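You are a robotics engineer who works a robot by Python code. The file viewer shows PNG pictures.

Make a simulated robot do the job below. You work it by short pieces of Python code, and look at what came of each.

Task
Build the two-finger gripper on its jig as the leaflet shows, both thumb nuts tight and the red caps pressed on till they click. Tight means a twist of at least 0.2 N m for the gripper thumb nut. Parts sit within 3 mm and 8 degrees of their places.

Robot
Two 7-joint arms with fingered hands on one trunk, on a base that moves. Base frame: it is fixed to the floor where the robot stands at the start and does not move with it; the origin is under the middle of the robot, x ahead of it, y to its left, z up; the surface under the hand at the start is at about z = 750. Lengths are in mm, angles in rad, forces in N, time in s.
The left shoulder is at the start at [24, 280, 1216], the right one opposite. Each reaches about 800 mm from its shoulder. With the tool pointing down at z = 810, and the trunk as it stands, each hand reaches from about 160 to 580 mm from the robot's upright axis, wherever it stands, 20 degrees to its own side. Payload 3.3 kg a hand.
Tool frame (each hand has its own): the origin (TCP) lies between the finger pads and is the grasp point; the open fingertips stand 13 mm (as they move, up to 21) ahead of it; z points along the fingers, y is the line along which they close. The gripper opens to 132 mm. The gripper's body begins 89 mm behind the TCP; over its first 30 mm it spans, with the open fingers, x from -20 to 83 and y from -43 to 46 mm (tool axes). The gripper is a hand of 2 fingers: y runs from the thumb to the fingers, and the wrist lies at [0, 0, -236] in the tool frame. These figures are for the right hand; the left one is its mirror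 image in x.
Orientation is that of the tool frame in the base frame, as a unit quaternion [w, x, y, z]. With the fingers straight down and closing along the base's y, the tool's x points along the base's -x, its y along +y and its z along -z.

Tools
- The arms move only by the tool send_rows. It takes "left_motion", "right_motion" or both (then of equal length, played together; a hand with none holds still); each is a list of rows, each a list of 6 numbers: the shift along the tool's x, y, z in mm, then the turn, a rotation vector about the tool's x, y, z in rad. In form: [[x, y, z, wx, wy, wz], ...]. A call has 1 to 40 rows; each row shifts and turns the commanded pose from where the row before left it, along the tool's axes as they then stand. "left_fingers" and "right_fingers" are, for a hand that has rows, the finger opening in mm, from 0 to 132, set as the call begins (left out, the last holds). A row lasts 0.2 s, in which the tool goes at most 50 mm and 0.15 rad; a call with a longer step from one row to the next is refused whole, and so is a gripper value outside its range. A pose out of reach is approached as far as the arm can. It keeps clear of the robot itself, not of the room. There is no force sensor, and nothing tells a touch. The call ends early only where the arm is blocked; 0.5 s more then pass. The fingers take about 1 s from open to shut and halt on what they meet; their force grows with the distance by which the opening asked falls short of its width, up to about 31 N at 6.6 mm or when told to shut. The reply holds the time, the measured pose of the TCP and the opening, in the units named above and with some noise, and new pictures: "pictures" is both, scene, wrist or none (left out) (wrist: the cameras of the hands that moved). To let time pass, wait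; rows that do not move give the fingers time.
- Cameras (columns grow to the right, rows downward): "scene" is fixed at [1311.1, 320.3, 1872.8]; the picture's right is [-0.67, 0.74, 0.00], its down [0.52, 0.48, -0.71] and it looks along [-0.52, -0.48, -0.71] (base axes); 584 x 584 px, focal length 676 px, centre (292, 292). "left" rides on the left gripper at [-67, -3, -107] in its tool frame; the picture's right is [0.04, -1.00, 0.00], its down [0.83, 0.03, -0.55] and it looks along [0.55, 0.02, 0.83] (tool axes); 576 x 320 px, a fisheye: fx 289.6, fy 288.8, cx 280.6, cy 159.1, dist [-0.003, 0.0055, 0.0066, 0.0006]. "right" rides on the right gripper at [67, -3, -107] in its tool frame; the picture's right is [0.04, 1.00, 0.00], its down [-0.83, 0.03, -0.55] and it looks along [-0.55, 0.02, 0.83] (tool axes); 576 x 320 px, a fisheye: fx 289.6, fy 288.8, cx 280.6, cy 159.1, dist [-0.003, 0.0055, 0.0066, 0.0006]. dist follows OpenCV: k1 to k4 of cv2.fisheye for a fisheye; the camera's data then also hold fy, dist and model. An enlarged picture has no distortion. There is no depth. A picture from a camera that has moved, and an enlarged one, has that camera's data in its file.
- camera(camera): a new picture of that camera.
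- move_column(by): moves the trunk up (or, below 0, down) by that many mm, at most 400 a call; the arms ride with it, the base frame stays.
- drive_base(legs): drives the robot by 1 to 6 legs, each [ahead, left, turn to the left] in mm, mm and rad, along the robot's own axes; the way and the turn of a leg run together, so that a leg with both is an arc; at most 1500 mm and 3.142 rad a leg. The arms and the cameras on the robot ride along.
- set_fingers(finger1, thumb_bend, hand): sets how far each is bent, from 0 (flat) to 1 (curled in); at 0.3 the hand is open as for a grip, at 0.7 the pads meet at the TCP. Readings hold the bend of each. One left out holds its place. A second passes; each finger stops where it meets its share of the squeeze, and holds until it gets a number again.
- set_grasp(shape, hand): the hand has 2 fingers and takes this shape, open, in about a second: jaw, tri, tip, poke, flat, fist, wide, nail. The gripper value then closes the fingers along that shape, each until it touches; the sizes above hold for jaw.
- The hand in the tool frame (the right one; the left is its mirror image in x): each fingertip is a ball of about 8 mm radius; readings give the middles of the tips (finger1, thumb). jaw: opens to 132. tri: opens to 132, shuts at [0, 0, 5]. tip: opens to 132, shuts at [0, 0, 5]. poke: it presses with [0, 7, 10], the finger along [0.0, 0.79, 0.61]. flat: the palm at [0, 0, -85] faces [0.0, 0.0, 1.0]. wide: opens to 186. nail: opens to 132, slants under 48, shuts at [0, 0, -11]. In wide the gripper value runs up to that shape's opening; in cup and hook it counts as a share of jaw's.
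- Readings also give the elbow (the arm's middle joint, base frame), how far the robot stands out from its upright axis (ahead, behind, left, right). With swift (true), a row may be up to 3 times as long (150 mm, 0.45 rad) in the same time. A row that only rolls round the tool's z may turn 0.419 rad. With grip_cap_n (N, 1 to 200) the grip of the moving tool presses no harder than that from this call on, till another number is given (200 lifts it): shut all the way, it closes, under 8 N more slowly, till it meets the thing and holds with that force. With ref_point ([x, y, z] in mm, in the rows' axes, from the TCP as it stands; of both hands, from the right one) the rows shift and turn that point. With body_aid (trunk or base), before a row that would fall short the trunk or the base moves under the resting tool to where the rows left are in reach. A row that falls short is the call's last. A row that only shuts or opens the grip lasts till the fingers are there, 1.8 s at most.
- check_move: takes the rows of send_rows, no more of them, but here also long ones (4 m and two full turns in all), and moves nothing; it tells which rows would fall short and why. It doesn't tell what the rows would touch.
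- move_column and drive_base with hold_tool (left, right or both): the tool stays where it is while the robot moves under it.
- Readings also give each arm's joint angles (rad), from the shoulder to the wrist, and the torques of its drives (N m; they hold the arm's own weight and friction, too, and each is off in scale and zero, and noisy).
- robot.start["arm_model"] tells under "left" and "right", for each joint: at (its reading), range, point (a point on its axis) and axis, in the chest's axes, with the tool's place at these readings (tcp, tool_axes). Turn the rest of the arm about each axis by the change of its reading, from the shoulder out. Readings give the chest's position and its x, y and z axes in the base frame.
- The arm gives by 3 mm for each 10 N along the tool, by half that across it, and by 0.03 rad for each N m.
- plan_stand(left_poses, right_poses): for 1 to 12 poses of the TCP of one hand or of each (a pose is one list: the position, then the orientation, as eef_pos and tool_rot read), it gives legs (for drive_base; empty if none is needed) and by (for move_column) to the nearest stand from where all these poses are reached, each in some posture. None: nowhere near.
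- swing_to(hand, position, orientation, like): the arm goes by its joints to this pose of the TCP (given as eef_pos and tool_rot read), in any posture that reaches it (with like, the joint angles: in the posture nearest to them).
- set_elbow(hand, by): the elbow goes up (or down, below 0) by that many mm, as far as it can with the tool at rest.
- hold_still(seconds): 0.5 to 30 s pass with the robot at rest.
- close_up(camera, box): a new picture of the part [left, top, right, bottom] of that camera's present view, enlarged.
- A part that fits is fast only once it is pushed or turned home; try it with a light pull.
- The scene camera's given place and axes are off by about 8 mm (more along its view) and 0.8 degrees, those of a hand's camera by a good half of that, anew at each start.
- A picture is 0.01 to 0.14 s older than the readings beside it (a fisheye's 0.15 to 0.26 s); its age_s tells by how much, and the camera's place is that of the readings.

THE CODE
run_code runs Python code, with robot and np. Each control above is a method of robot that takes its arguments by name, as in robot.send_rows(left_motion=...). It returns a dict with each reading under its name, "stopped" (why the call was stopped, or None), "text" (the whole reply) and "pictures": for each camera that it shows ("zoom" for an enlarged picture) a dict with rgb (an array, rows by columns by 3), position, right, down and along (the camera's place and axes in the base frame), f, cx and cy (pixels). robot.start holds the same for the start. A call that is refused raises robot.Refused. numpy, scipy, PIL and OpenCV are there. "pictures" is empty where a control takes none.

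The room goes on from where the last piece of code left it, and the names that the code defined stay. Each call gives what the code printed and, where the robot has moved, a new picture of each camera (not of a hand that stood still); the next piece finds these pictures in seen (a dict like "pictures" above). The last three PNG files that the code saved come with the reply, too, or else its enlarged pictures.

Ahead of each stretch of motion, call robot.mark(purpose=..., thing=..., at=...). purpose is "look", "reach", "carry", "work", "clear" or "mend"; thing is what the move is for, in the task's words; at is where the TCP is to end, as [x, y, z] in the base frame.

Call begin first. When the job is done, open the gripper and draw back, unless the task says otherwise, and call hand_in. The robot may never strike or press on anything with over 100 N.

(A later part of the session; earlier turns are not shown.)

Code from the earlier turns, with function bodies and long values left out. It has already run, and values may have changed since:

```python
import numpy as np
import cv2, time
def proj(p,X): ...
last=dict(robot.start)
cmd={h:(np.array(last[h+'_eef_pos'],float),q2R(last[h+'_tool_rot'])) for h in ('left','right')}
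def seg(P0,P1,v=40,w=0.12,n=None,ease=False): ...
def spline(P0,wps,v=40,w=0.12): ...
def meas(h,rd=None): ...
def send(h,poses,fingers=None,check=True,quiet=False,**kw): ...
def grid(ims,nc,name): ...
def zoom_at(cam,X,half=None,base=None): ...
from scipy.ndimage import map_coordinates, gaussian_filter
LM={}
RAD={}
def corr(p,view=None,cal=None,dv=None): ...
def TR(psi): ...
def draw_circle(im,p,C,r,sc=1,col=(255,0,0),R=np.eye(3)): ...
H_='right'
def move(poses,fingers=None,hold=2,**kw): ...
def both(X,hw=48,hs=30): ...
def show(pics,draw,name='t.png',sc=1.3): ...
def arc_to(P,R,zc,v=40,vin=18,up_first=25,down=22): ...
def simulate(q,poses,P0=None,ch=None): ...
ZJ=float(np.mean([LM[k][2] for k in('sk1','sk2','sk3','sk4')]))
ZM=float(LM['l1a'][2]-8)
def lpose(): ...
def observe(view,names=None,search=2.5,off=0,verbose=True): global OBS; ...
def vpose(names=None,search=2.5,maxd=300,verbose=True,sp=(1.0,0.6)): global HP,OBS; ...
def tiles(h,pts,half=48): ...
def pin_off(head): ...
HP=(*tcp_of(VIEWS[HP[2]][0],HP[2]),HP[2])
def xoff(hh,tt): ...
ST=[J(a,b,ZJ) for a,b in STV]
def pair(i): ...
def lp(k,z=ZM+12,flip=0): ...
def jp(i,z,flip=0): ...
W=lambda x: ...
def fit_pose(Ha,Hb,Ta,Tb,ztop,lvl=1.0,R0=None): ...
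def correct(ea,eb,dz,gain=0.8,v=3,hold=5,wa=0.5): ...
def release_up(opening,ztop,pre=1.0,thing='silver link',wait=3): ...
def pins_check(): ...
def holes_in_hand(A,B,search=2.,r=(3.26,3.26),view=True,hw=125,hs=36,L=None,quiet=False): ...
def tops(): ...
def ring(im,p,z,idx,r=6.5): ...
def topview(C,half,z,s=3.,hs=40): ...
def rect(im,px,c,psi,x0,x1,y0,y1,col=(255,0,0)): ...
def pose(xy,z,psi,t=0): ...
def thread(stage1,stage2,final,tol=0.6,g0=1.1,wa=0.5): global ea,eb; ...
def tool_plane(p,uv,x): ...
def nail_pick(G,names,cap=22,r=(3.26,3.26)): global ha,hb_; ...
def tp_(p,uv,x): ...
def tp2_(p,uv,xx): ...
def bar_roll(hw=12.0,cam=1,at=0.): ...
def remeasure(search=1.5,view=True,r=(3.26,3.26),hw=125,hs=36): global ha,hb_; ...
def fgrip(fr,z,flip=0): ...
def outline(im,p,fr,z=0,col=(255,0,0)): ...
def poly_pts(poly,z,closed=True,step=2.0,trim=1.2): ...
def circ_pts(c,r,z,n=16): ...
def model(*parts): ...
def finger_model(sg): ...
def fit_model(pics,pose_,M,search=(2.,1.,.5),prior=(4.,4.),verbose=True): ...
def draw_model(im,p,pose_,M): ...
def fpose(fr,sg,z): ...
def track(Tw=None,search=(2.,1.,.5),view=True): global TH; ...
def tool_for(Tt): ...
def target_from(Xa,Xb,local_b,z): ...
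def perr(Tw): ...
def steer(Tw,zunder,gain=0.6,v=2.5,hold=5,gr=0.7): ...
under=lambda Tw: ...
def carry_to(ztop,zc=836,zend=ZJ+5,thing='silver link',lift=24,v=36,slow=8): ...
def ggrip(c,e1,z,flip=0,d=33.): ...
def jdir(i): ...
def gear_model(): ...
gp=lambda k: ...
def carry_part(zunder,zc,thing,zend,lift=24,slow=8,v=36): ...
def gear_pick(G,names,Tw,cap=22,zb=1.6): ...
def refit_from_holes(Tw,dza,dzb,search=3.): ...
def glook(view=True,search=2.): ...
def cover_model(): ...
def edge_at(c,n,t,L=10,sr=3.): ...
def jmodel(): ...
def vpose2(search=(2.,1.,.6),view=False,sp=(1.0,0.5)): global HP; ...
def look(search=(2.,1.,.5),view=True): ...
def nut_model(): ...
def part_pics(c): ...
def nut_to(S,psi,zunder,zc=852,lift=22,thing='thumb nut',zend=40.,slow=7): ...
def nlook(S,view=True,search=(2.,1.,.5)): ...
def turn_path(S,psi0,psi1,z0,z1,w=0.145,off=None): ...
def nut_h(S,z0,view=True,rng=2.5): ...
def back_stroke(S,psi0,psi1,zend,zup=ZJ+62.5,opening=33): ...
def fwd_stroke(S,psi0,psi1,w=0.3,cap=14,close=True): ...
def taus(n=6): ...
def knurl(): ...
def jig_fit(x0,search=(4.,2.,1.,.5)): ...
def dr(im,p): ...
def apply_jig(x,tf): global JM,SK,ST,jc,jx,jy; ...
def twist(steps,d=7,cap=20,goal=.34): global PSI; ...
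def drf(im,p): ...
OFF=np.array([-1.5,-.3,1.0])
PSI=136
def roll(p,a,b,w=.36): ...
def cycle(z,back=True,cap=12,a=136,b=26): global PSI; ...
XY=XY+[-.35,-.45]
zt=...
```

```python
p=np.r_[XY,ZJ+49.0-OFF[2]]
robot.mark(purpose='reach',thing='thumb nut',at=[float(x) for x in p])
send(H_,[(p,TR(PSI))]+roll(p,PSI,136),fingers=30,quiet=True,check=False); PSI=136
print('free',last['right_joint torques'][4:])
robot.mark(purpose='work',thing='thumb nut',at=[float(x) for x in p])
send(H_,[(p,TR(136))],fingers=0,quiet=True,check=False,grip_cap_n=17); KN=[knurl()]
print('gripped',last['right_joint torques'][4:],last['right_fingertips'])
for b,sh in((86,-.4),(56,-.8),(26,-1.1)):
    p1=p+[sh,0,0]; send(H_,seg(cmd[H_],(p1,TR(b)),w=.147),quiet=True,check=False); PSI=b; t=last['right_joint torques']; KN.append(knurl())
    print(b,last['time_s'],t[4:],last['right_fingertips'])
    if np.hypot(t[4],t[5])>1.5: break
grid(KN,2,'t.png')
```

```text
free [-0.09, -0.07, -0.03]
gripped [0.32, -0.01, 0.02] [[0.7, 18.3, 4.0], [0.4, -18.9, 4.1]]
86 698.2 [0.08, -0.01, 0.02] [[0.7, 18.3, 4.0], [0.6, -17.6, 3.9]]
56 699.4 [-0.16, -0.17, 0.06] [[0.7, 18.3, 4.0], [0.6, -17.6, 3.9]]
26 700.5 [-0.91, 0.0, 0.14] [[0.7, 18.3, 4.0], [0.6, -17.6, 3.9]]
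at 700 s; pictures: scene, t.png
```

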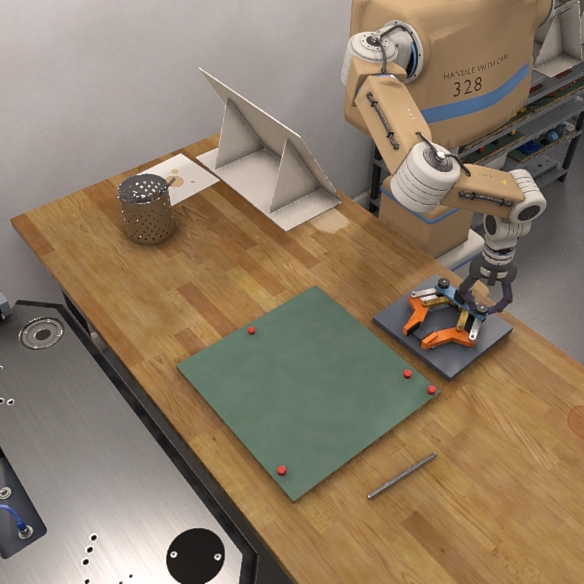

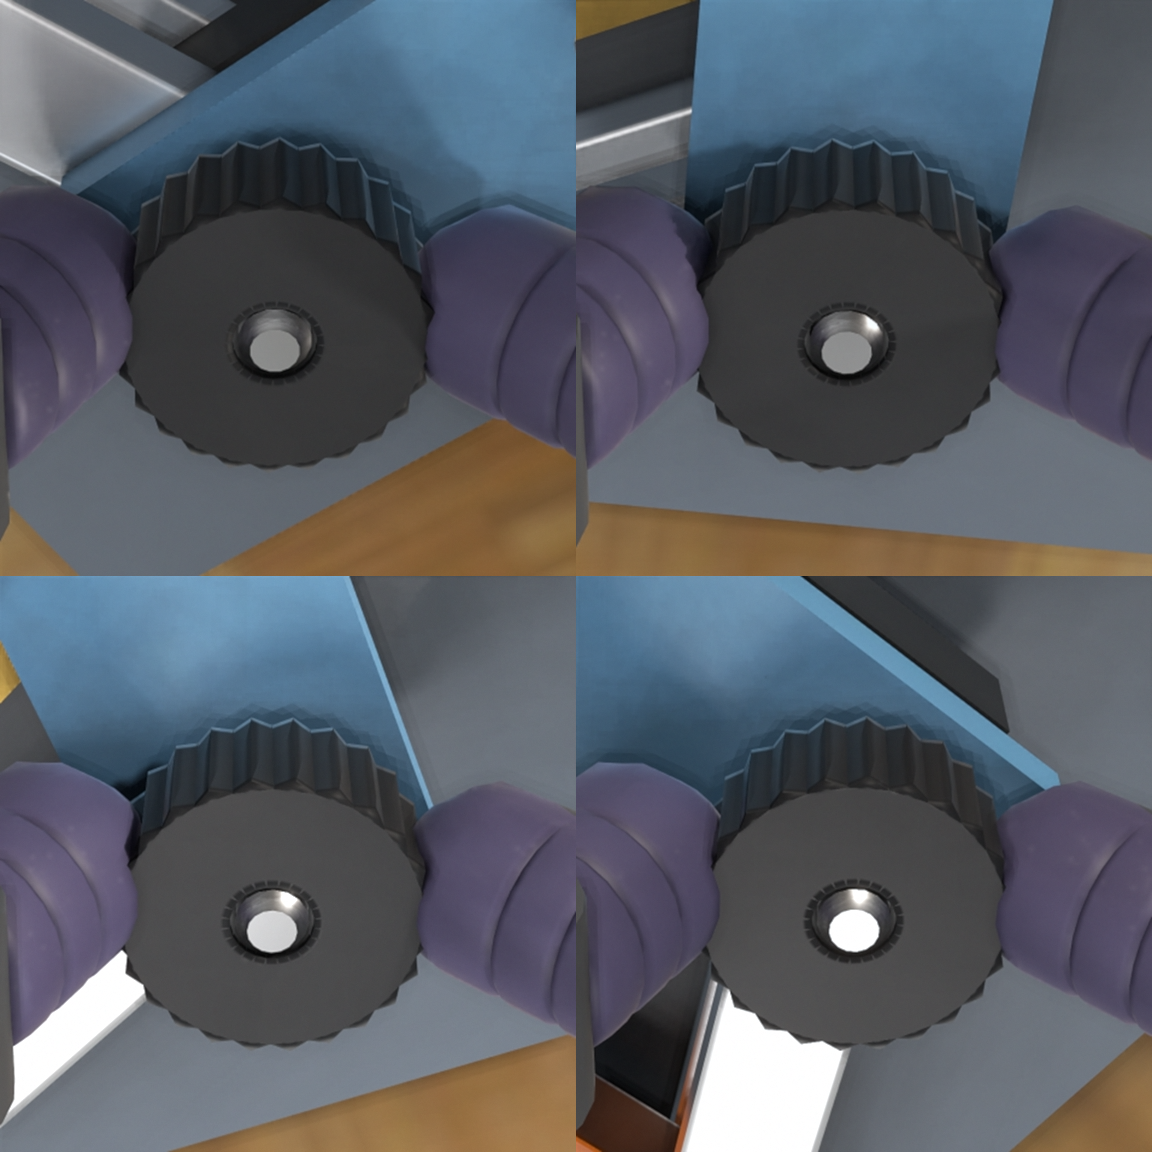

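```python
p=np.r_[XY+[-.3,.3],ZJ+48.9-OFF[2]]
robot.mark(purpose='reach',thing='thumb nut',at=[float(x) for x in p])
send(H_,[(p,TR(PSI))]+roll(p,PSI,136)+[(p,TR(136))],fingers=30,quiet=True,check=False); PSI=136
print('free',last['right_joint torques'][4:],last['right_fingertips'])
vpose2(); Tw=track((np.r_[ST[3][:2],ZJ+48.9],np.eye(3)),search=(1.5,1.,.5)); print('stud in tool',HP[1].T@(np.r_[ST[3][:2],ZJ+48.85]-HP[0]))
```

```text
free [-0.23, -0.12, 0.04] [[-0.8, 22.6, 5.1], [0.1, -23.1, 5.5]]
R169 ['tp3'] edges 90/91 | P [309.03 -43.8  819.55] shift [ 0.07  0.71 -0.26] P-cmd [-1.18 -1.32  0.75] rot [-0.05  0.11 -0.48]
  model fit d [-0.15  0.3  -0.06 -0.3   0.21 -0.  ] inliers ['32/68', '48/68']
  part at [309.39 -42.5  819.74] over jig 48.8 tilt [0.21 0.3 ] in hand [-0.65 -1.18 -0.19]
stud in tool [-0.34 -1.07 -0.2 ]
at 703 s; pictures: scene, right, t.png
```

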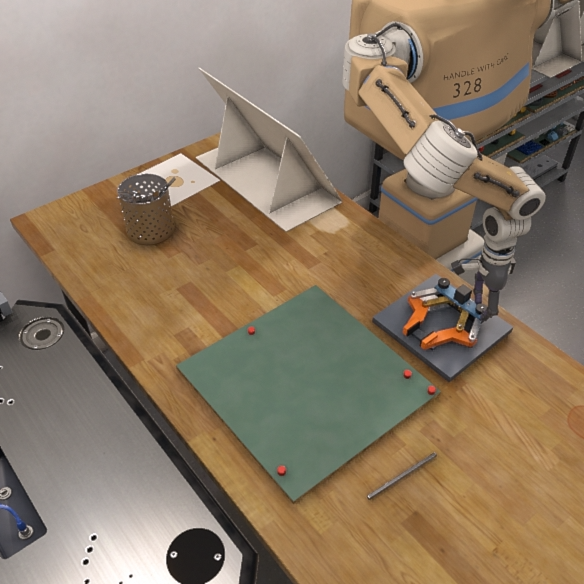

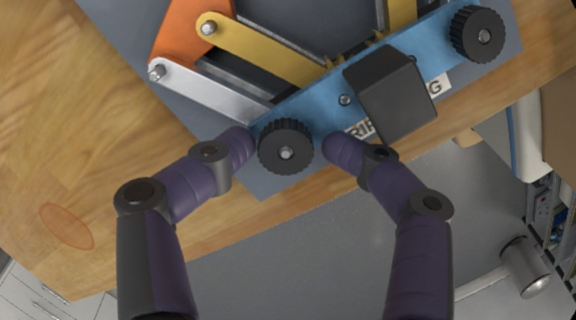

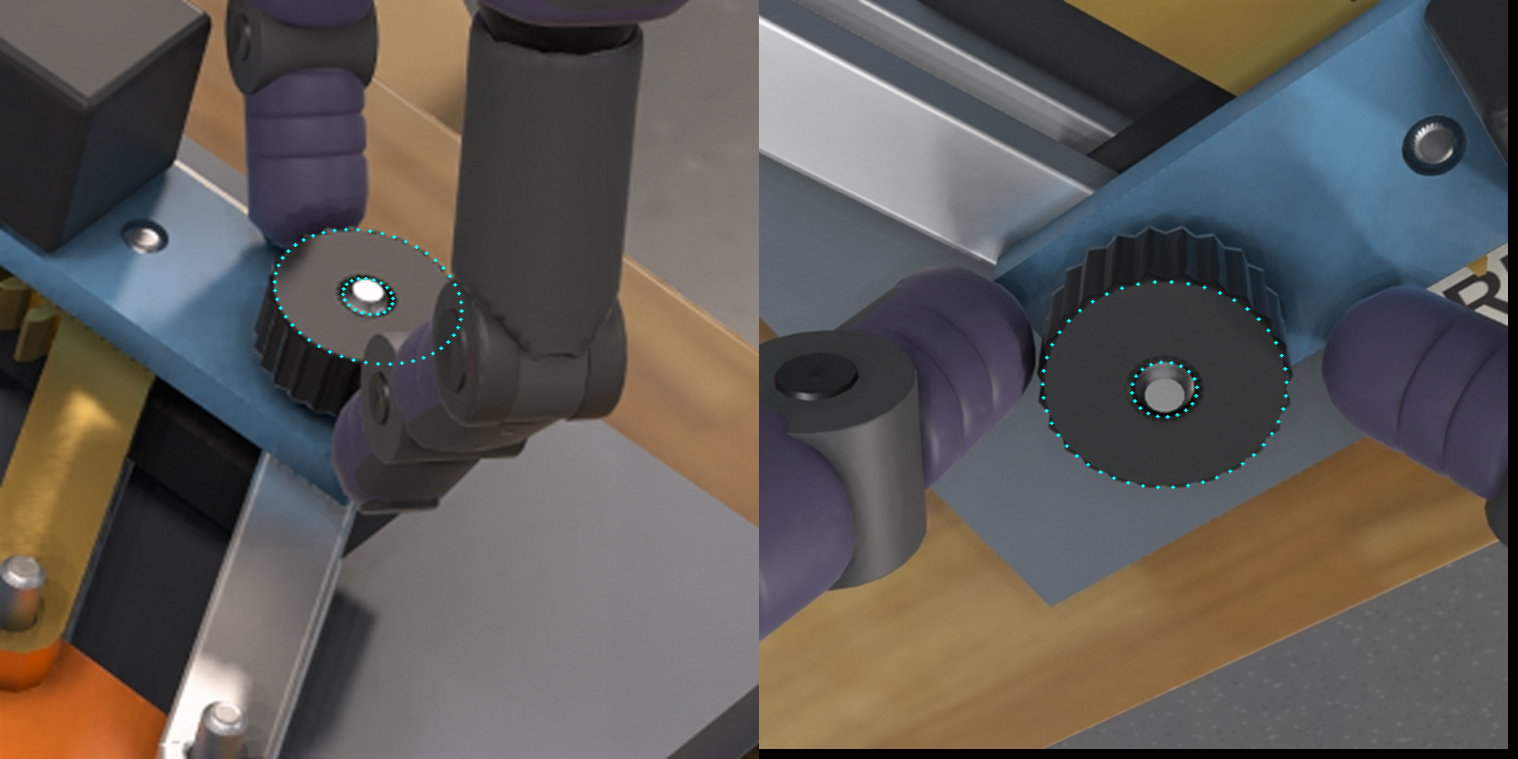

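```python
z=robot.close_up(camera='right',box=[240,95,340,195])['pictures']['zoom']; z['hand']='right'; pz=corr(z,HP[2])
gx_,gy_=np.meshgrid(np.arange(-4,4.01,.1),np.arange(-2.4,2.41,.15),indexing='ij')
aa=np.r_[np.radians(np.linspace(-50,50,21)),np.linspace(0,2*np.pi,30,endpoint=False)]; rr=np.r_[np.full(21,12.1),np.full(30,3.75)]
def mk_uv(zz,dr=0):
    X=np.stack([gx_[...,None]+(rr+dr)*np.cos(aa),gy_[...,None]+(rr+dr)*np.sin(aa),np.full(gx_.shape+(len(aa),),zz)],-1).reshape(-1,3)
    return proj(pz,HP[0]+X@HP[1].T)
UVa,UVb=mk_uv(0.,-.25),mk_uv(0.,.25)
def nut_xy(rgb):
    im=np.sqrt(gaussian_filter(np.asarray(rgb,np.float32).mean(2),1.)+5)
    g=np.abs(map_coordinates(im,UVa.T[::-1],order=1,mode='nearest')-map_coordinates(im,UVb.T[::-1],order=1,mode='nearest')).reshape(gx_.shape+(-1,))
    s=np.sqrt(g).mean(-1); i=np.unravel_index(s.argmax(),s.shape); return np.round([gx_[i],gy_[i]],2)
import time; t=time.time(); print(nut_xy(z['rgb']),time.time()-t,[nut_xy(k) for k in KN])
```

```text
[-0.4  -1.05] 0.02527022361755371 [array([-0.9 , -0.15]), array([-1.  , -0.45]), array([-1.2, -0.3]), array([-1.2 ,  0.15])]
at 703 s; pictures: 3609_zoom.png
```

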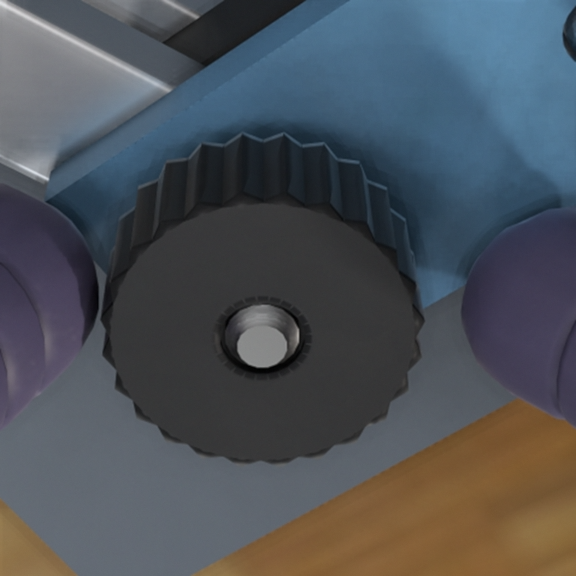

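```python
def tighten(p,cap,steps,goal=.36):
    global PSI,KN
    robot.mark(purpose='work',thing='thumb nut',at=[float(x) for x in p])
    send(H_,[(p,TR(PSI))],fingers=0,quiet=True,check=False,grip_cap_n=cap); KN=[knurl()]; x=nut_xy(KN[-1]); TL=[]
    print('gripped',x,last['right_joint torques'][4:],last['right_fingertips'])
    for d in steps:
        p1=p+TR(PSI)@np.array([np.clip(1.2*x[0],-1,1),0,0]); PSI-=d
        send(H_,seg(cmd[H_],(p1,TR(PSI)),w=.147),quiet=True,check=False); t=last['right_joint torques']; KN.append(knurl()); x=nut_xy(KN[-1]); TL.append(t[6])
        print(PSI,last['time_s'],t[4:],x,last['right_fingertips'])
        if abs(x[0])>1.0 or np.hypot(t[4],t[5])>1.8 or np.mean(([0]+TL)[-2:])>=goal: break
    send(H_,[(p,TR(PSI))],fingers=31,quiet=True,check=False); return TL
p0,R0=cmd[H_]; p=p0+R0@np.array([-.4,-.7,-.3])
send(H_,[(p,R0)],quiet=True,check=False); print(nut_xy(knurl()))
TL=tighten(p,24,[16,16,16,8,8,8,8,8,8])
grid([k[100:480,100:460] for k in KN],4,'t.png')
```

```text
[-0.3 -0.6]
gripped [-0.4 -0.3] [0.03, 0.34, 0.02] [[0.4, 15.9, 5.3], [0.4, -17.6, 3.5]]
120 705.5 [0.29, 0.5, 0.12] [-0.4  -0.15] [[0.4, 15.9, 5.3], [0.4, -17.6, 3.5]]
104 706.2 [0.56, 0.07, 0.09] [-0.4  -0.15] [[0.1, 16.8, 5.3], [0.4, -17.6, 3.5]]
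88 706.9 [0.62, -0.63, 0.1] [-2.9 -0. ] [[0.1, 16.8, 5.3], [0.4, -17.6, 3.5]]
at 708 s; pictures: scene, right, t.png
```

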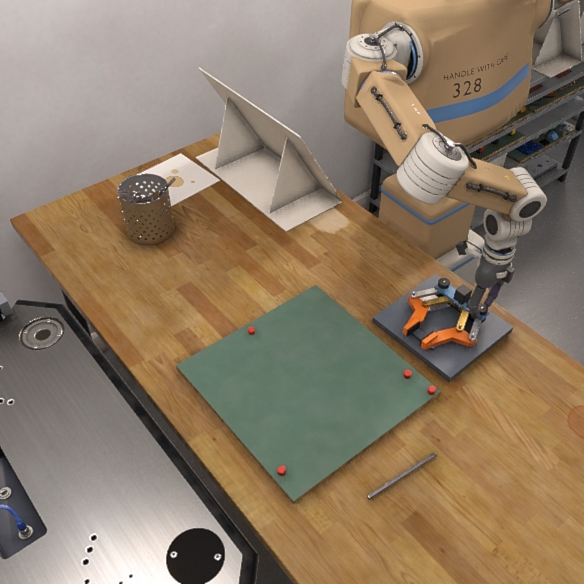

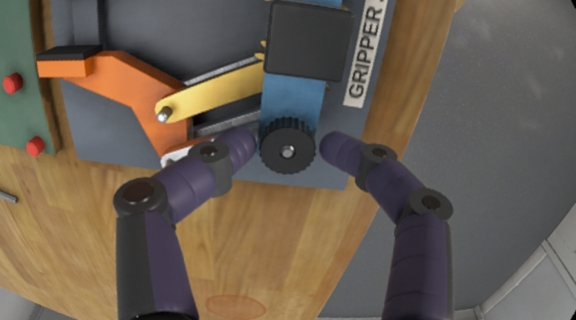

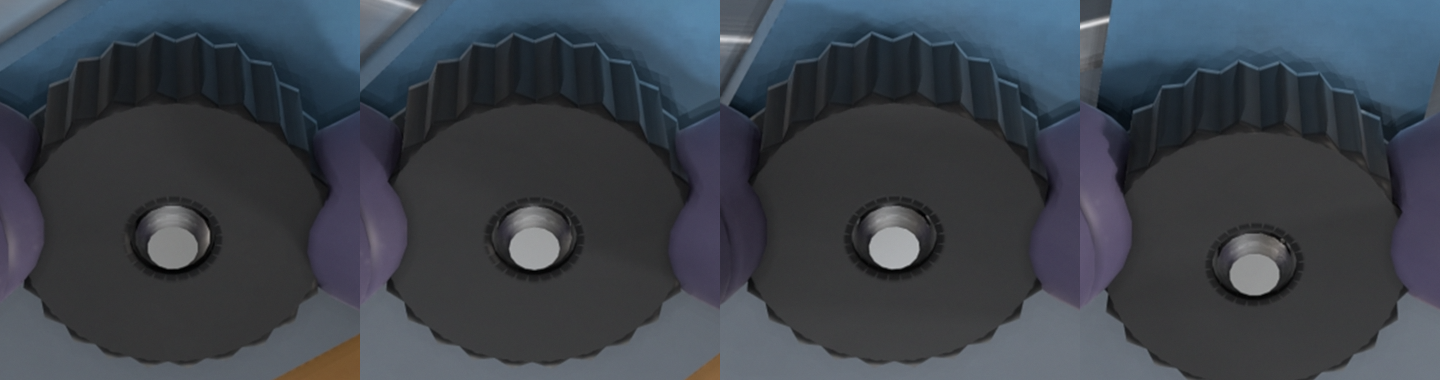

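```python
x=nut_xy(knurl()); print(x,last['right_joint torques'][4:])
def tighten2(p,cap,n,d=6.5,rows=4,goal=.34,x0=.1):
    global PSI,KN
    robot.mark(purpose='work',thing='thumb nut',at=[float(x) for x in p])
    send(H_,[(p,TR(PSI))],fingers=0,quiet=True,check=False,grip_cap_n=cap); KN=[knurl()]; x=nut_xy(KN[-1]); TL=[]
    print('gripped',last['time_s'],x,last['right_joint torques'][4:],last['right_fingertips'])
    for i in range(n):
        p1=p+TR(PSI)@np.array([np.clip(1.6*(x[0]-x0),-1.5,1.5),0,0]); PSI-=d
        send(H_,seg(cmd[H_],(p1,TR(PSI)),n=rows),quiet=True,check=False); t=last['right_joint torques']; KN.append(knurl()); x=nut_xy(KN[-1]); TL.append(t[6])
        print(PSI,last['time_s'],t[4:],x,last['right_fingertips'])
        if abs(x[0]-x0)>.9 or np.hypot(t[4],t[5])>1.8 or np.mean(([0]+TL)[-2:])>=goal: break
    send(H_,[(p,TR(PSI))],fingers=31,quiet=True,check=False); return TL
p0,R0=cmd[H_]; p=p0+R0@np.array([.8*(x[0]-.1),.6*x[1],0])
send(H_,[(p,R0),(p,R0)],quiet=True,check=False); x=nut_xy(knurl()); print(x)
if abs(x[0]-.1)<.35:
    TL=tighten2(p,31,7)
    grid([k[100:480,100:460] for k in KN],4,'t.png')
```

```text
[ 0.1 -0.3] [-0.1, -0.08, -0.02]
[-0.1 -0.3]
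gripped 710.2 [-0.4   0.15] [0.03, -0.18, -0.03] [[-0.3, 17.1, 4.5], [-0.1, -16.4, 4.4]]
81.5 711.2 [-0.04, -0.44, 0.17] [-0.3  0.3] [[-0.3, 17.1, 4.5], [-0.1, -16.4, 4.4]]
75.0 712.4 [0.69, -0.84, 0.08] [0.   0.15] [[-0.3, 17.1, 4.5], [-0.1, -16.4, 4.4]]
68.5 713.4 [-0.19, -0.62, 0.25] [-0.2   0.15] [[-0.3, 17.1, 4.5], [-0.1, -16.4, 4.4]]
62.0 714.4 [0.71, -0.55, 0.23] [-0.1 -0. ] [[-0.3, 17.1, 4.5], [-0.1, -16.4, 4.4]]
55.5 715.4 [0.25, -0.44, 0.32] [ 0. -0.] [[-0.3, 17.1, 4.5], [-0.1, -16.4, 4.4]]
49.0 716.4 [0.54, -0.55, 0.31] [-0.1   0.15] [[-0.3, 17.1, 4.5], [-0.1, -16.4, 4.4]]
42.5 717.4 [-0.16, -0.74, 0.34] [0.1  0.15] [[-0.3, 17.1, 4.5], [-0.1, -16.4, 4.4]]
at 719 s; pictures: scene, right, t.png
```

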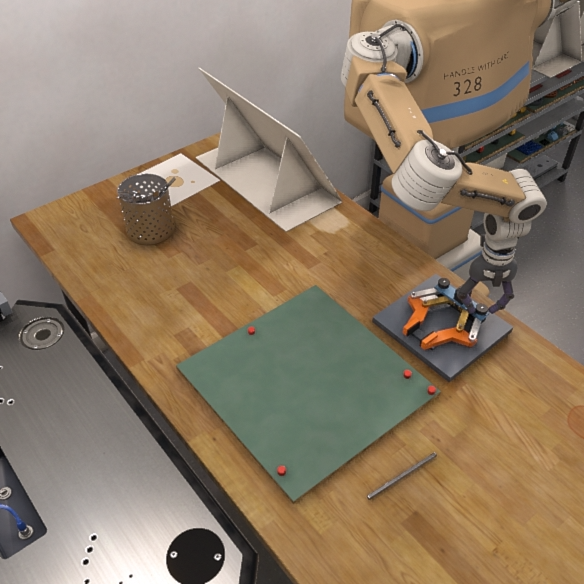

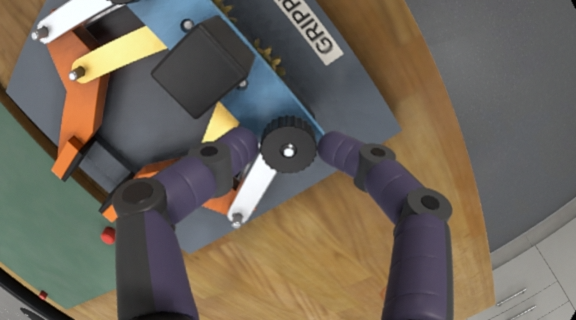

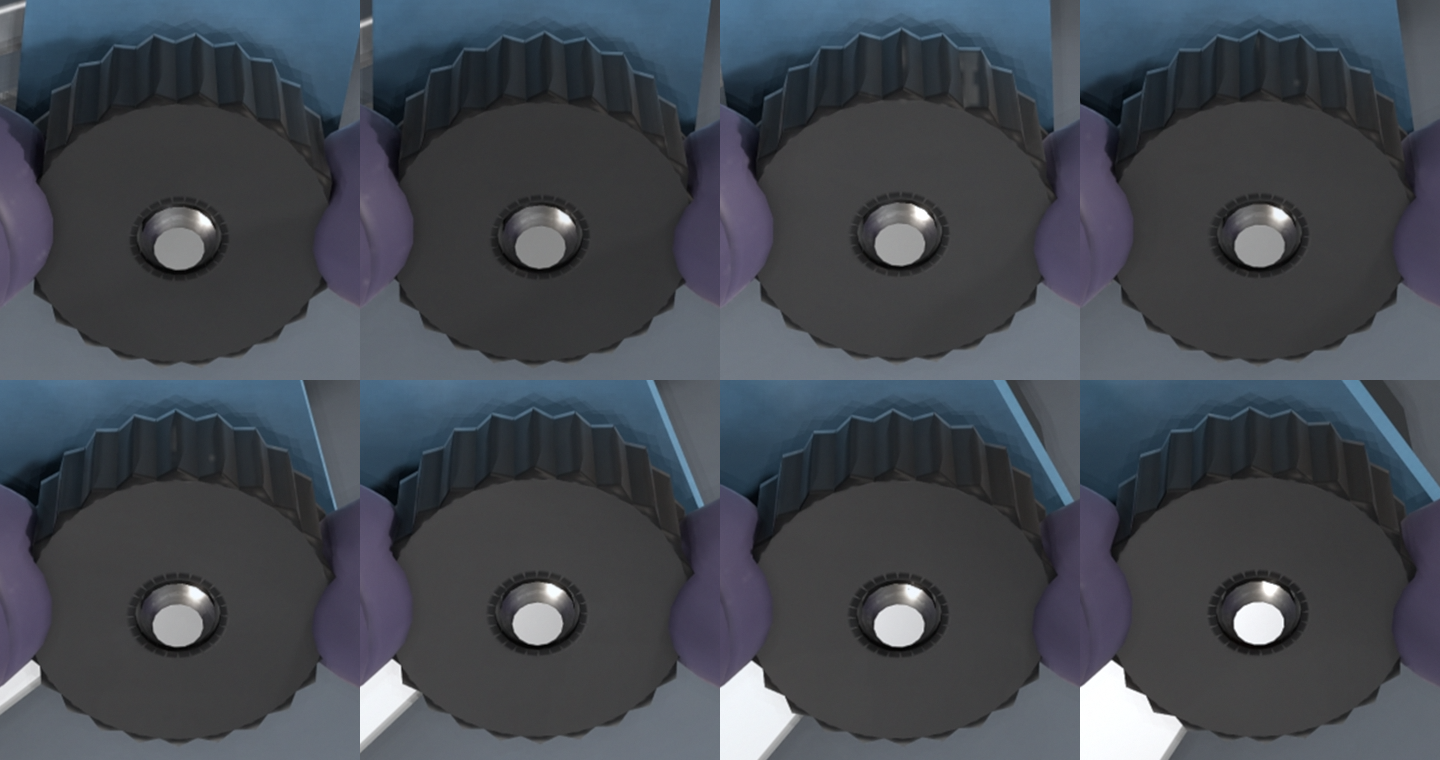

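```python
p0,R0=cmd[H_]; robot.mark(purpose='clear',thing='thumb nut',at=[float(p0[0]),float(p0[1]),float(ZJ+82)])
OFF=np.array([-1.6,.2,.6]); e=np.r_[ST[0][:2]-OFF[:2],ZJ+48.8-OFF[2]]
up_=[(p0+[0,0,3],R0),(p0+[0,0,10],R0),(p0+[0,0,20],R0)]; move(up_,hold=0)
robot.mark(purpose='mend',thing='thumb nut',at=[float(x) for x in e])
path=spline(cmd[H_],[(np.r_[p0[:2]+[0,-3],ZJ+80],TR(46)),(np.r_[(p0[:2]+e[:2])/2,ZJ+87],TR(72)),(np.r_[e[:2]+[0,3],ZJ+80],TR(93)),(np.r_[e[:2],ZJ+66],TR(95))],v=20)
path+=[(e+[0,0,10],TR(95)),(e+[0,0,4],TR(95)),(e+[0,0,1],TR(95)),(e,TR(95))]
print(np.array([np.r_[a-[0,0,ZJ]] for a,b in path]).round(1))
move(path,fingers=33,hold=3); PSI=95
vpose2(); print('stud in tool',HP[1].T@(np.r_[ST[0][:2],ZJ+48.8]-HP[0]),nut_xy(knurl()),last['right_joint torques'][4:])
```

```text
t 719.8 open 30.2 q [ 1.43  0.47 -1.83  1.71 -1.27 -0.18  1.89] read-cmd [-1.69 -1.4  -1.  ]
[[ 310.5  -46.9   81.2]
 [ 309.6  -56.4   84. ]
 [ 308.   -68.8   85.8]
 [ 306.2  -82.7   86.8]
 [ 304.4  -96.4   87. ]
 [ 302.3 -112.9   86.2]
 [ 300.1 -130.1   84.3]
 [ 298.8 -142.3   80.9]
 [ 298.8 -146.7   66. ]
 [ 298.8 -146.7   58.2]
 [ 298.8 -146.7   52.2]
 [ 298.8 -146.7   49.2]
 [ 298.8 -146.7   48.2]]
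t 723.1 open 32.1 q [ 1.44  0.52 -2.04  2.14 -1.16 -0.39  1.31] read-cmd [ 0.71 -1.93  0.6 ]
R170 ['tp2', 'capC'] edges 167/170 | P [ 298.35 -147.49  819.5 ] shift [ 0.11  0.37 -0.47] P-cmd [-0.45 -0.83  0.4 ] rot [ 0.01  0.26 -0.02]
stud in tool [-1.12  1.06 -0.19] [-1.2   1.35] [-0.09, -0.14, 0.02]
at 723 s; pictures: scene, right, 3659_zoom.png, 3660_zoom.png, 3661_zoom.png
```

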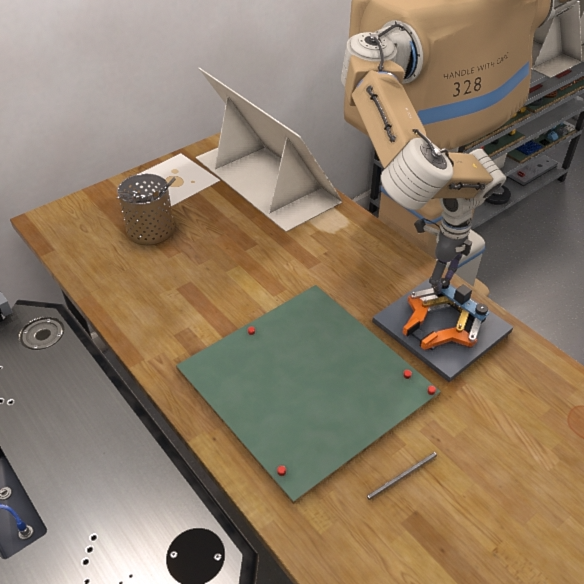

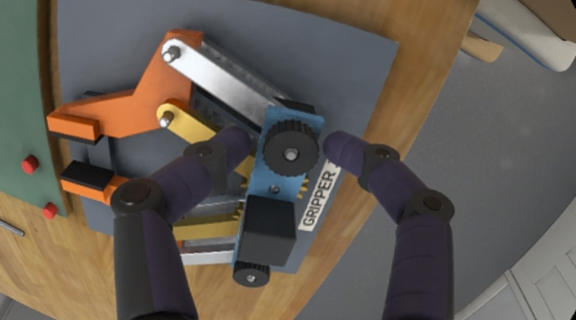

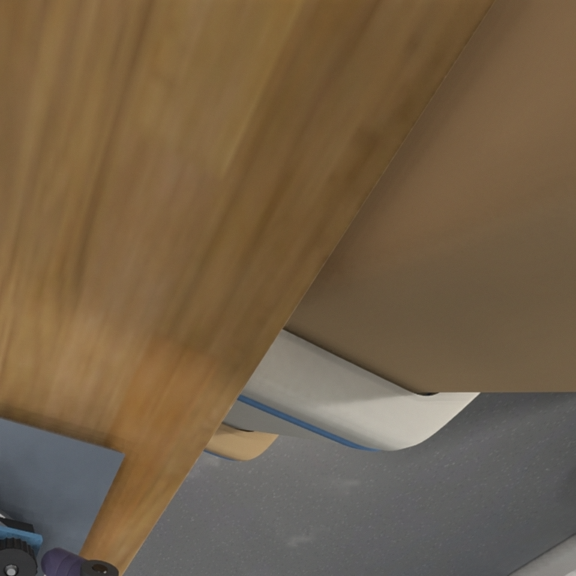

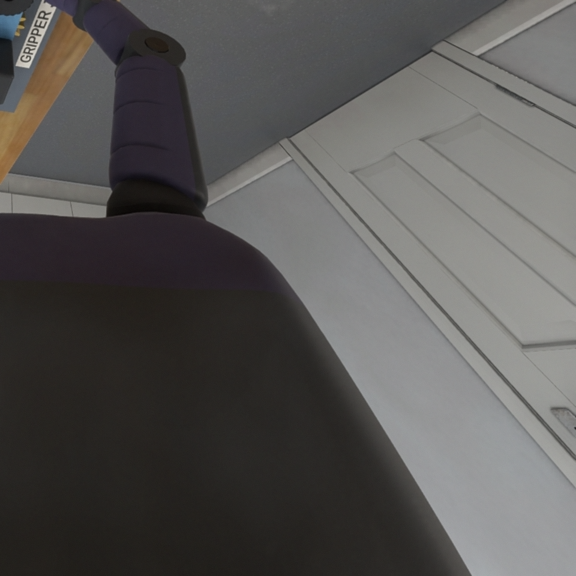

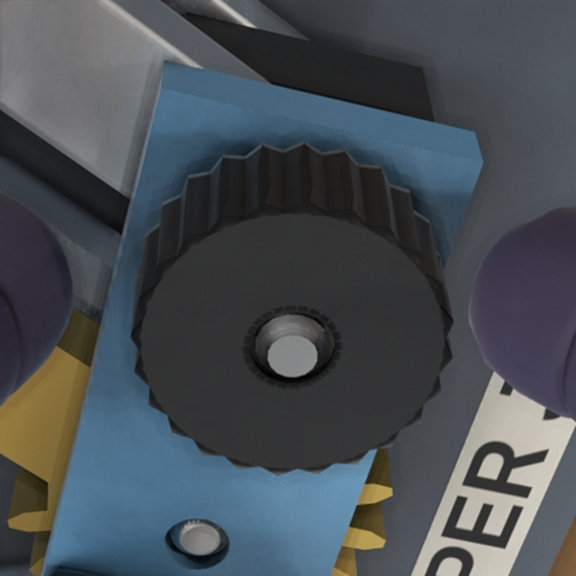

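```python
p0,R0=cmd[H_]; p=p0+R0@np.array([-1.05,.85,0])
send(H_,[(p,R0),(p,R0),(p,R0)],quiet=True,check=False); x=nut_xy(knurl()); print(x)
if abs(x[0]-.1)>.35:
    p=p+R0@np.array([.7*(x[0]-.1),0,0]); send(H_,[(p,R0),(p,R0)],quiet=True,check=False); x=nut_xy(knurl()); print(x)
if abs(x[0]-.1)<.4:
    TL=tighten2(p,31,6,goal=.31)
    grid([k[100:480,100:460] for k in KN],4,'t.png')
```

```text
[-0.4  0.3]
[-0.3  0.3]
at 724 s; pictures: scene, 3664_zoom.png, 3666_zoom.png
```

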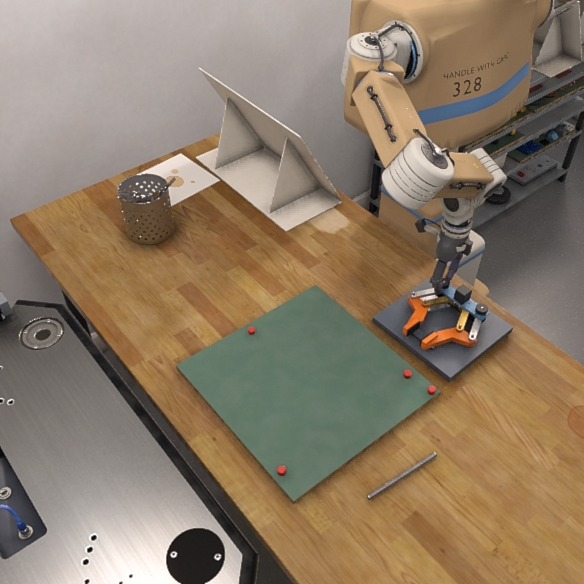

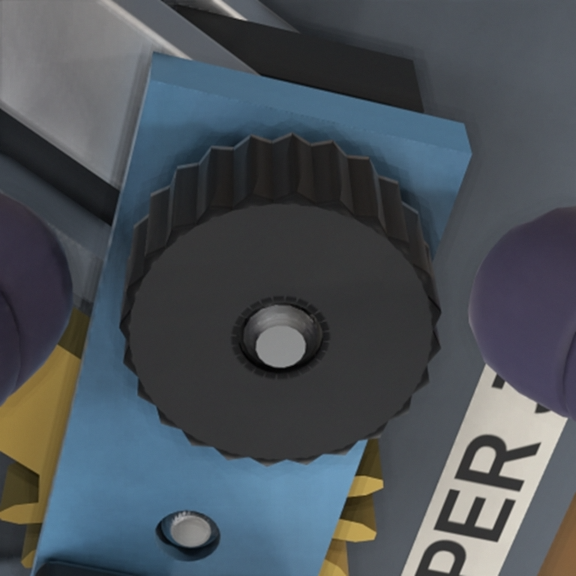

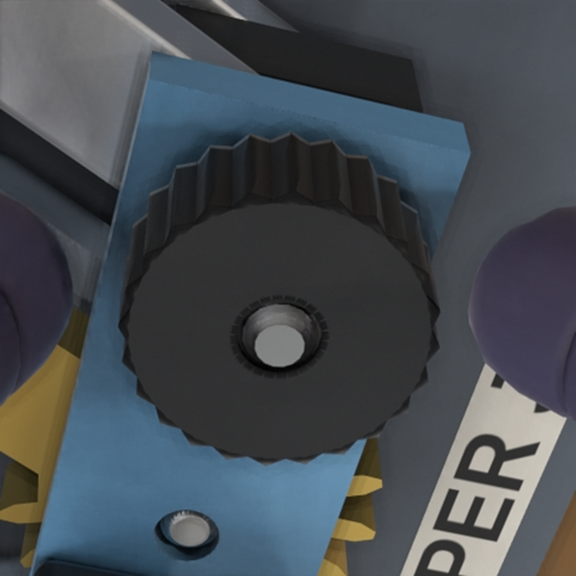

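```python
TL=tighten2(cmd[H_][0].copy(),31,6,goal=.31,x0=0.)
grid([k[100:480,100:460] for k in KN],4,'t.png')
```

```text
gripped 725.6 [0.9  0.15] [0.01, 0.57, 0.04] [[-0.2, 17.8, 5.6], [0.6, -16.7, 4.3]]
88.5 726.9 [0.42, 0.92, 0.01] [-0.4   0.45] [[-0.6, 17.8, 3.7], [-0.2, -18.0, 3.8]]
82.0 728.0 [0.74, 0.3, 0.15] [-0.3 -0. ] [[-0.4, 17.0, 4.3], [0.3, -17.0, 3.8]]
75.5 729.0 [0.36, 0.24, 0.24] [0.4  0.15] [[-0.4, 17.0, 4.3], [0.3, -17.0, 3.8]]
69.0 730.1 [0.63, 0.43, 0.4] [-0.4   0.15] [[-0.4, 17.0, 4.3], [0.3, -17.0, 3.8]]
at 731 s; pictures: scene, right, t.png
```

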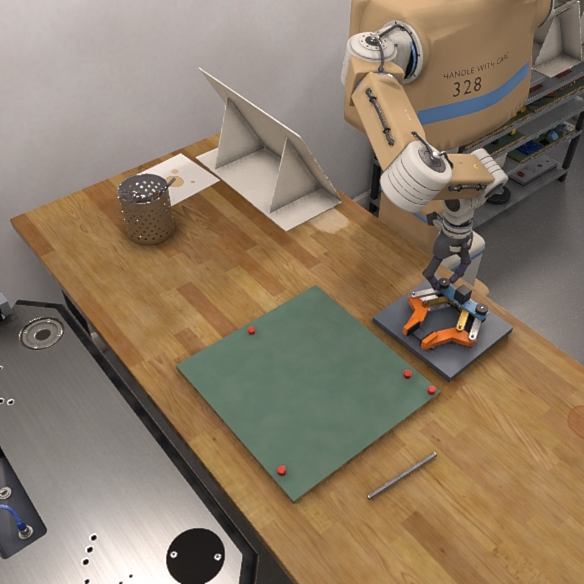

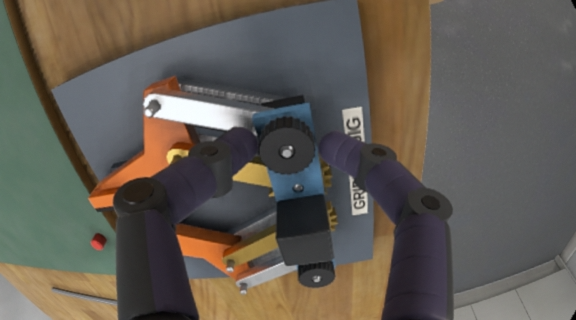

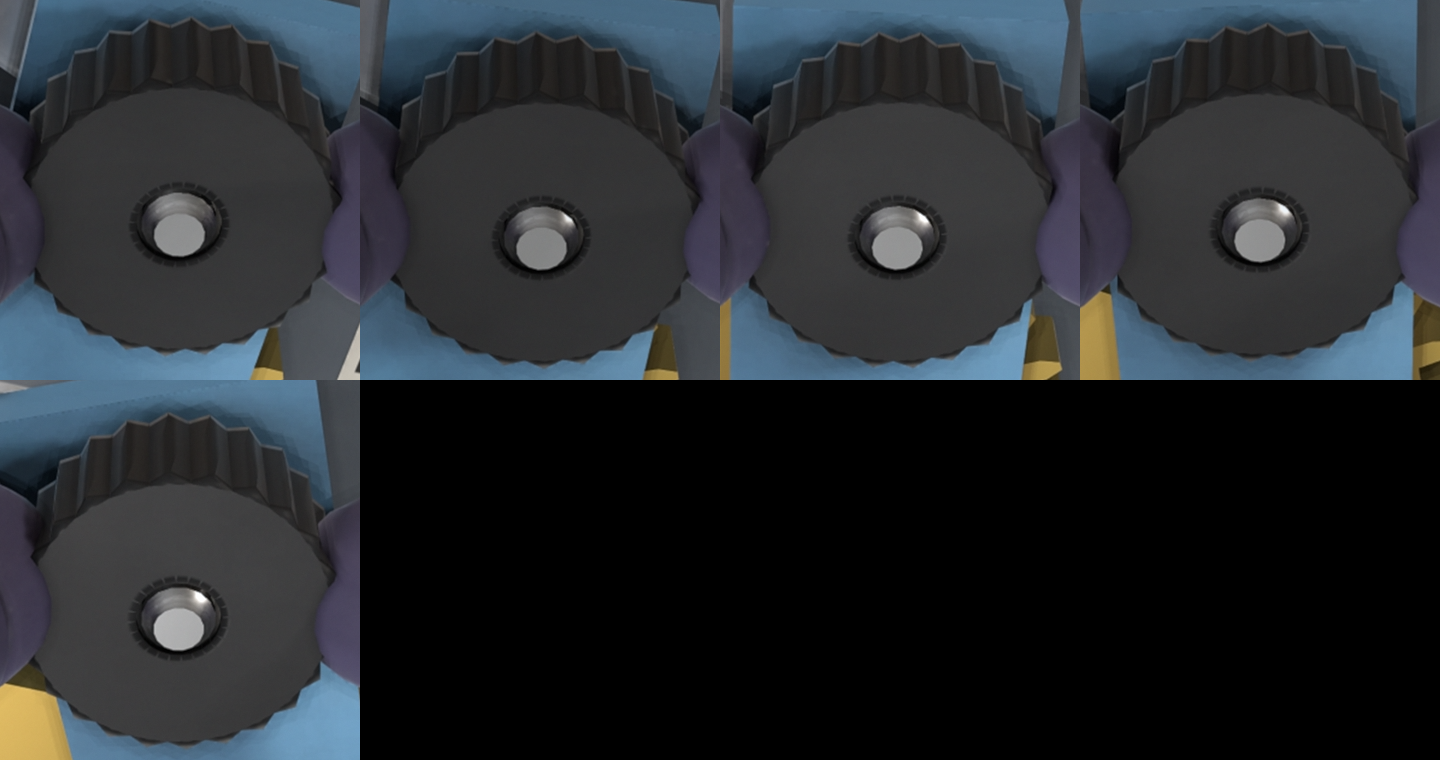

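```python
xj,tfj=jig_fit([0,0,0],search=(2.,1.,.5))
print({k:(LM[k].round(2),RAD[k]) for k in LM if k.startswith('cap')})
pins_check()
def dr(im,p):
    for k in('capB','capC'):
        c=LM[k]; draw_circle(im,p,c,5.8,1.3); draw_circle(im,p,c-[0,0,12],7.3,1.3)
    for i in range(4): draw_circle(im,p,LM['tp%d'%(i+1)],2.95,1.3)
show([corr(zoom_at('scene',LM['capB']-[0,0,5],12)),corr(zoom_at('scene',(LM['tp1']+LM['tp2'])/2,20))],dr)
```

```text
[ 0.01 -0.   -0.  ] 160 196
[ 0.02  0.   -0.  ] 164 181
[ 0.02  0.   -0.01] 167 176
{'capC': (array([526.35, -15.4 , 774.9 ]), 5.8), 'capA': (array([ 656.36, -392.33,  774.9 ]), 5.8), 'capD': (array([ 858.86, -114.07,  774.9 ]), 5.8), 'capB': (array([525.54, -74.48, 774.9 ]), 5.8)}
  pin 1 [0.21 0.46] 0.76
  pin 2 [0.05 0.47] 0.81
  pin 3 [-0.15  0.31] 0.74
  pin 4 [-0.12  0.18] 0.69
at 731 s; pictures: t.png
```

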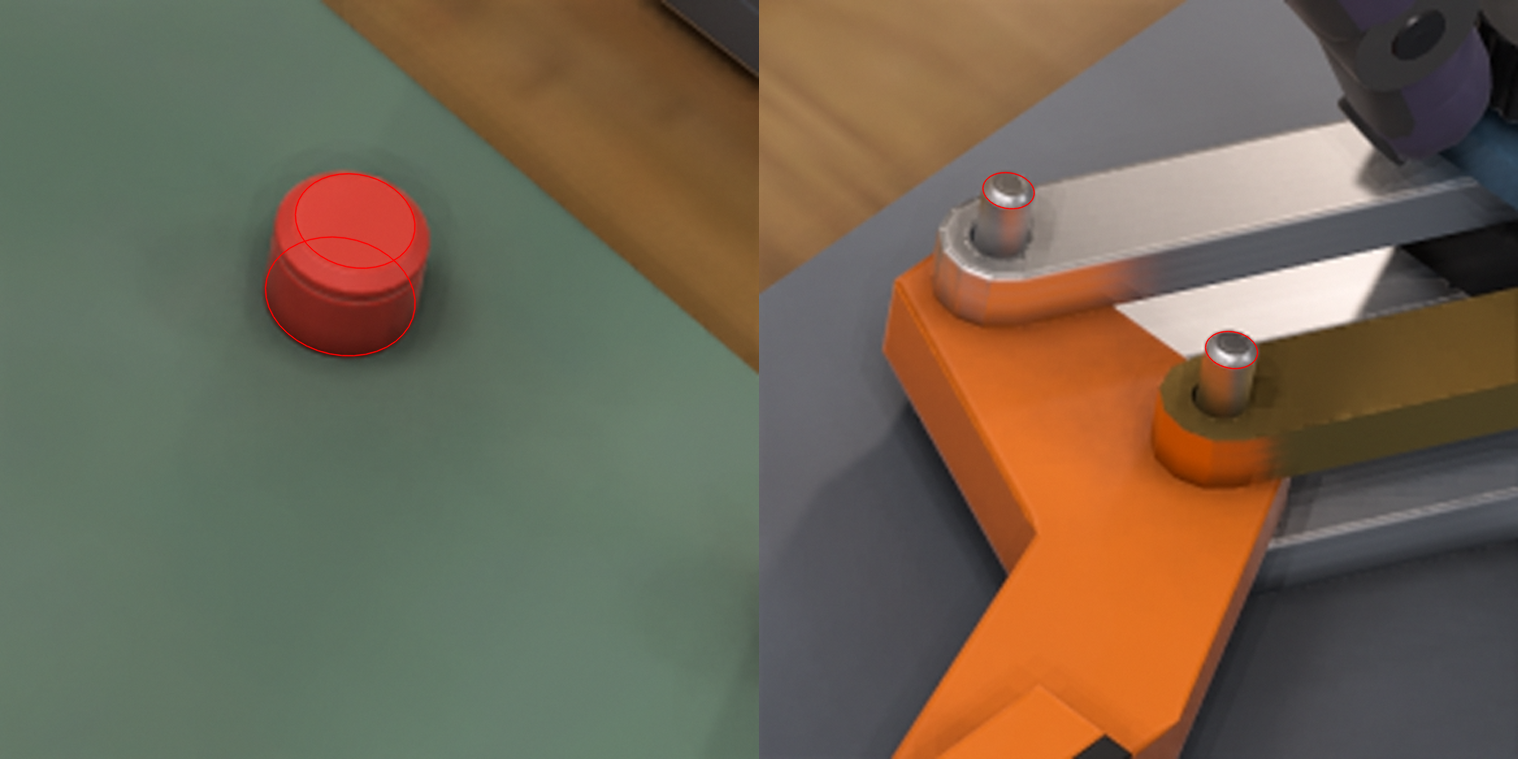

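```python
CAP=model(circ_pts((0,0),5.8,0,24),circ_pts((0,0),7.5,-1.7,24),circ_pts((0,0),7.5,-12,24)); MOD=CAP; THK=12.
p0,R0=cmd[H_]; robot.mark(purpose='clear',thing='thumb nut',at=[float(p0[0]),float(p0[1]),float(p0[2]+20)])
move([(p0+[0,0,3],R0),(p0+[0,0,10],R0),(p0+[0,0,20],R0)],hold=0)
def cap_reach(k,psi,zc=854,off=(-.8,-.5,1.0),up_first=5,above=4.):
    c=LM[k]; R_=TR(psi); P_=np.r_[c[:2],ZM+14.9+above]-np.array(off)
    robot.mark(purpose='reach',thing='red cap',at=[float(c[0]),float(c[1]),float(ZM+14.9)])
    path=arc_to(P_,R_,zc,v=40,vin=12,up_first=up_first,down=25); o,w,mm=simulate(np.array(last['right_joint angles']),path); print(len(path),o[-1],round(w,2),round(mm,2)); assert w<1
    move(path,fingers=26,hold=5); cap_look(k)
def cap_look(k,view=True):
    c=LM[k]; vpose(); print('cap in tool',HP[1].T@(c-HP[0]),last['right_fingertips'],'TCP over mat %.2f'%(HP[0][2]-ZM))
    def dr(im,p):
        draw_circle(im,p,c,5.8,1.3)
        for t in last['right_fingertips']:
            cc=W(np.array(t)); u,v=proj(p,cc); cv2.circle(im,(int(u*1.3),int(v*1.3)),int(8*1.3*p['f']/np.linalg.norm(cc-p['position'])),(0,255,255),1)
    if view: show(both(c,hw=70,hs=20),dr)
cap_reach('capB',42)
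```

```text
t 732.4 open 33.0 q [ 1.46  0.53 -1.97  2.19 -1.24 -0.35  1.82] read-cmd [-0.02 -1.45 -0.5 ]
11 [ 1.38  0.89 -2.03  1.39 -0.94 -0.02  1.18] 0.0 0.22
t 735.6 open 25.0 q [ 1.38  0.92 -2.02  1.44 -0.95 -0.05  1.21] read-cmd [-1.54 -2.62 -0.32]
R171 capC:0.04 capD:0.02 capB:0.04 | P [525.06 -75.57 780.21] P-cmd [-1.28 -1.59 -0.51] rot [ 0.15 -0.06 -0.27]
cap in tool [-1.07  0.49  5.31] [[-0.1, 21.1, 5.7], [-0.1, -22.1, 4.5]] TCP over mat 17.39
at 736 s; pictures: scene, right, t.png
```

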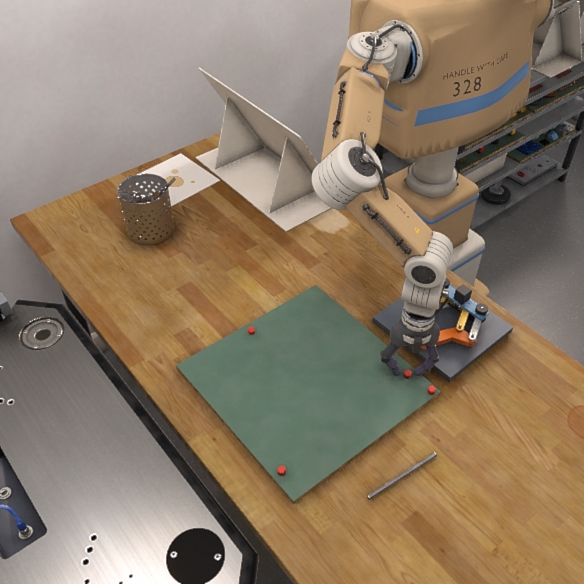

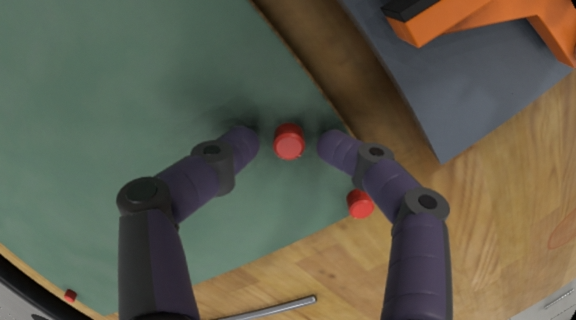

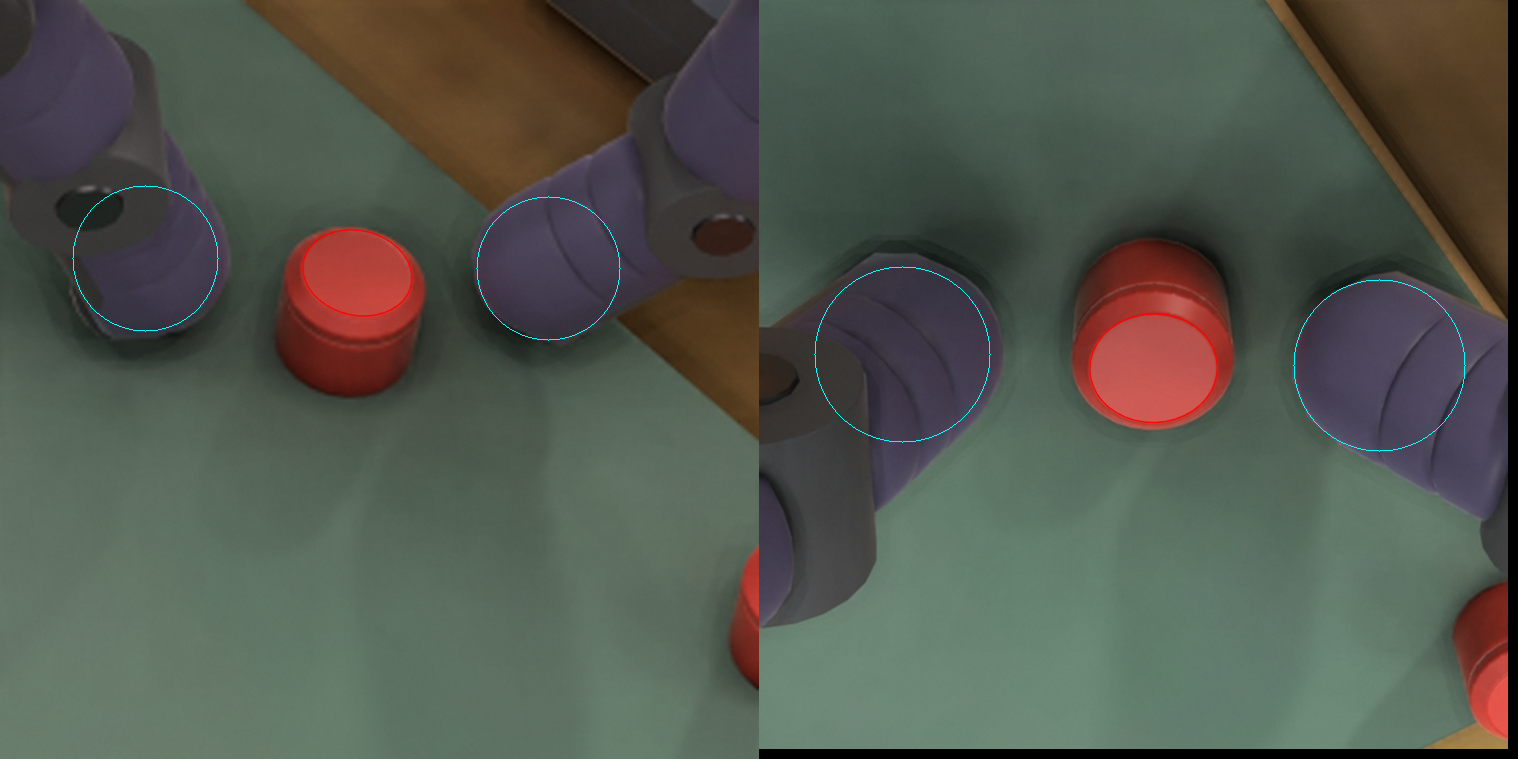

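```python
p0,R0=cmd[H_]; p1=p0+R0@np.array([-.95,.5,2.4])
move(seg((p0,R0),(p1,R0),v=1.4),hold=3); cap_look('capB')
```

```text
t 736.7 open 25.0 q [ 1.38  0.91 -2.02  1.42 -0.94 -0.04  1.2 ] read-cmd [-0.52 -1.93 -1.72]
R172 capC:0.08 capD:0.03 capB:0.11 | P [525.57 -74.34 777.87] P-cmd [-1.15 -1.38 -0.45] rot [ 0.15  0.02 -0.24]
cap in tool [ 0.11 -0.09  2.97] [[-0.1, 21.1, 5.7], [-0.1, -22.1, 4.5]] TCP over mat 15.05
at 737 s; pictures: scene, t.png
```

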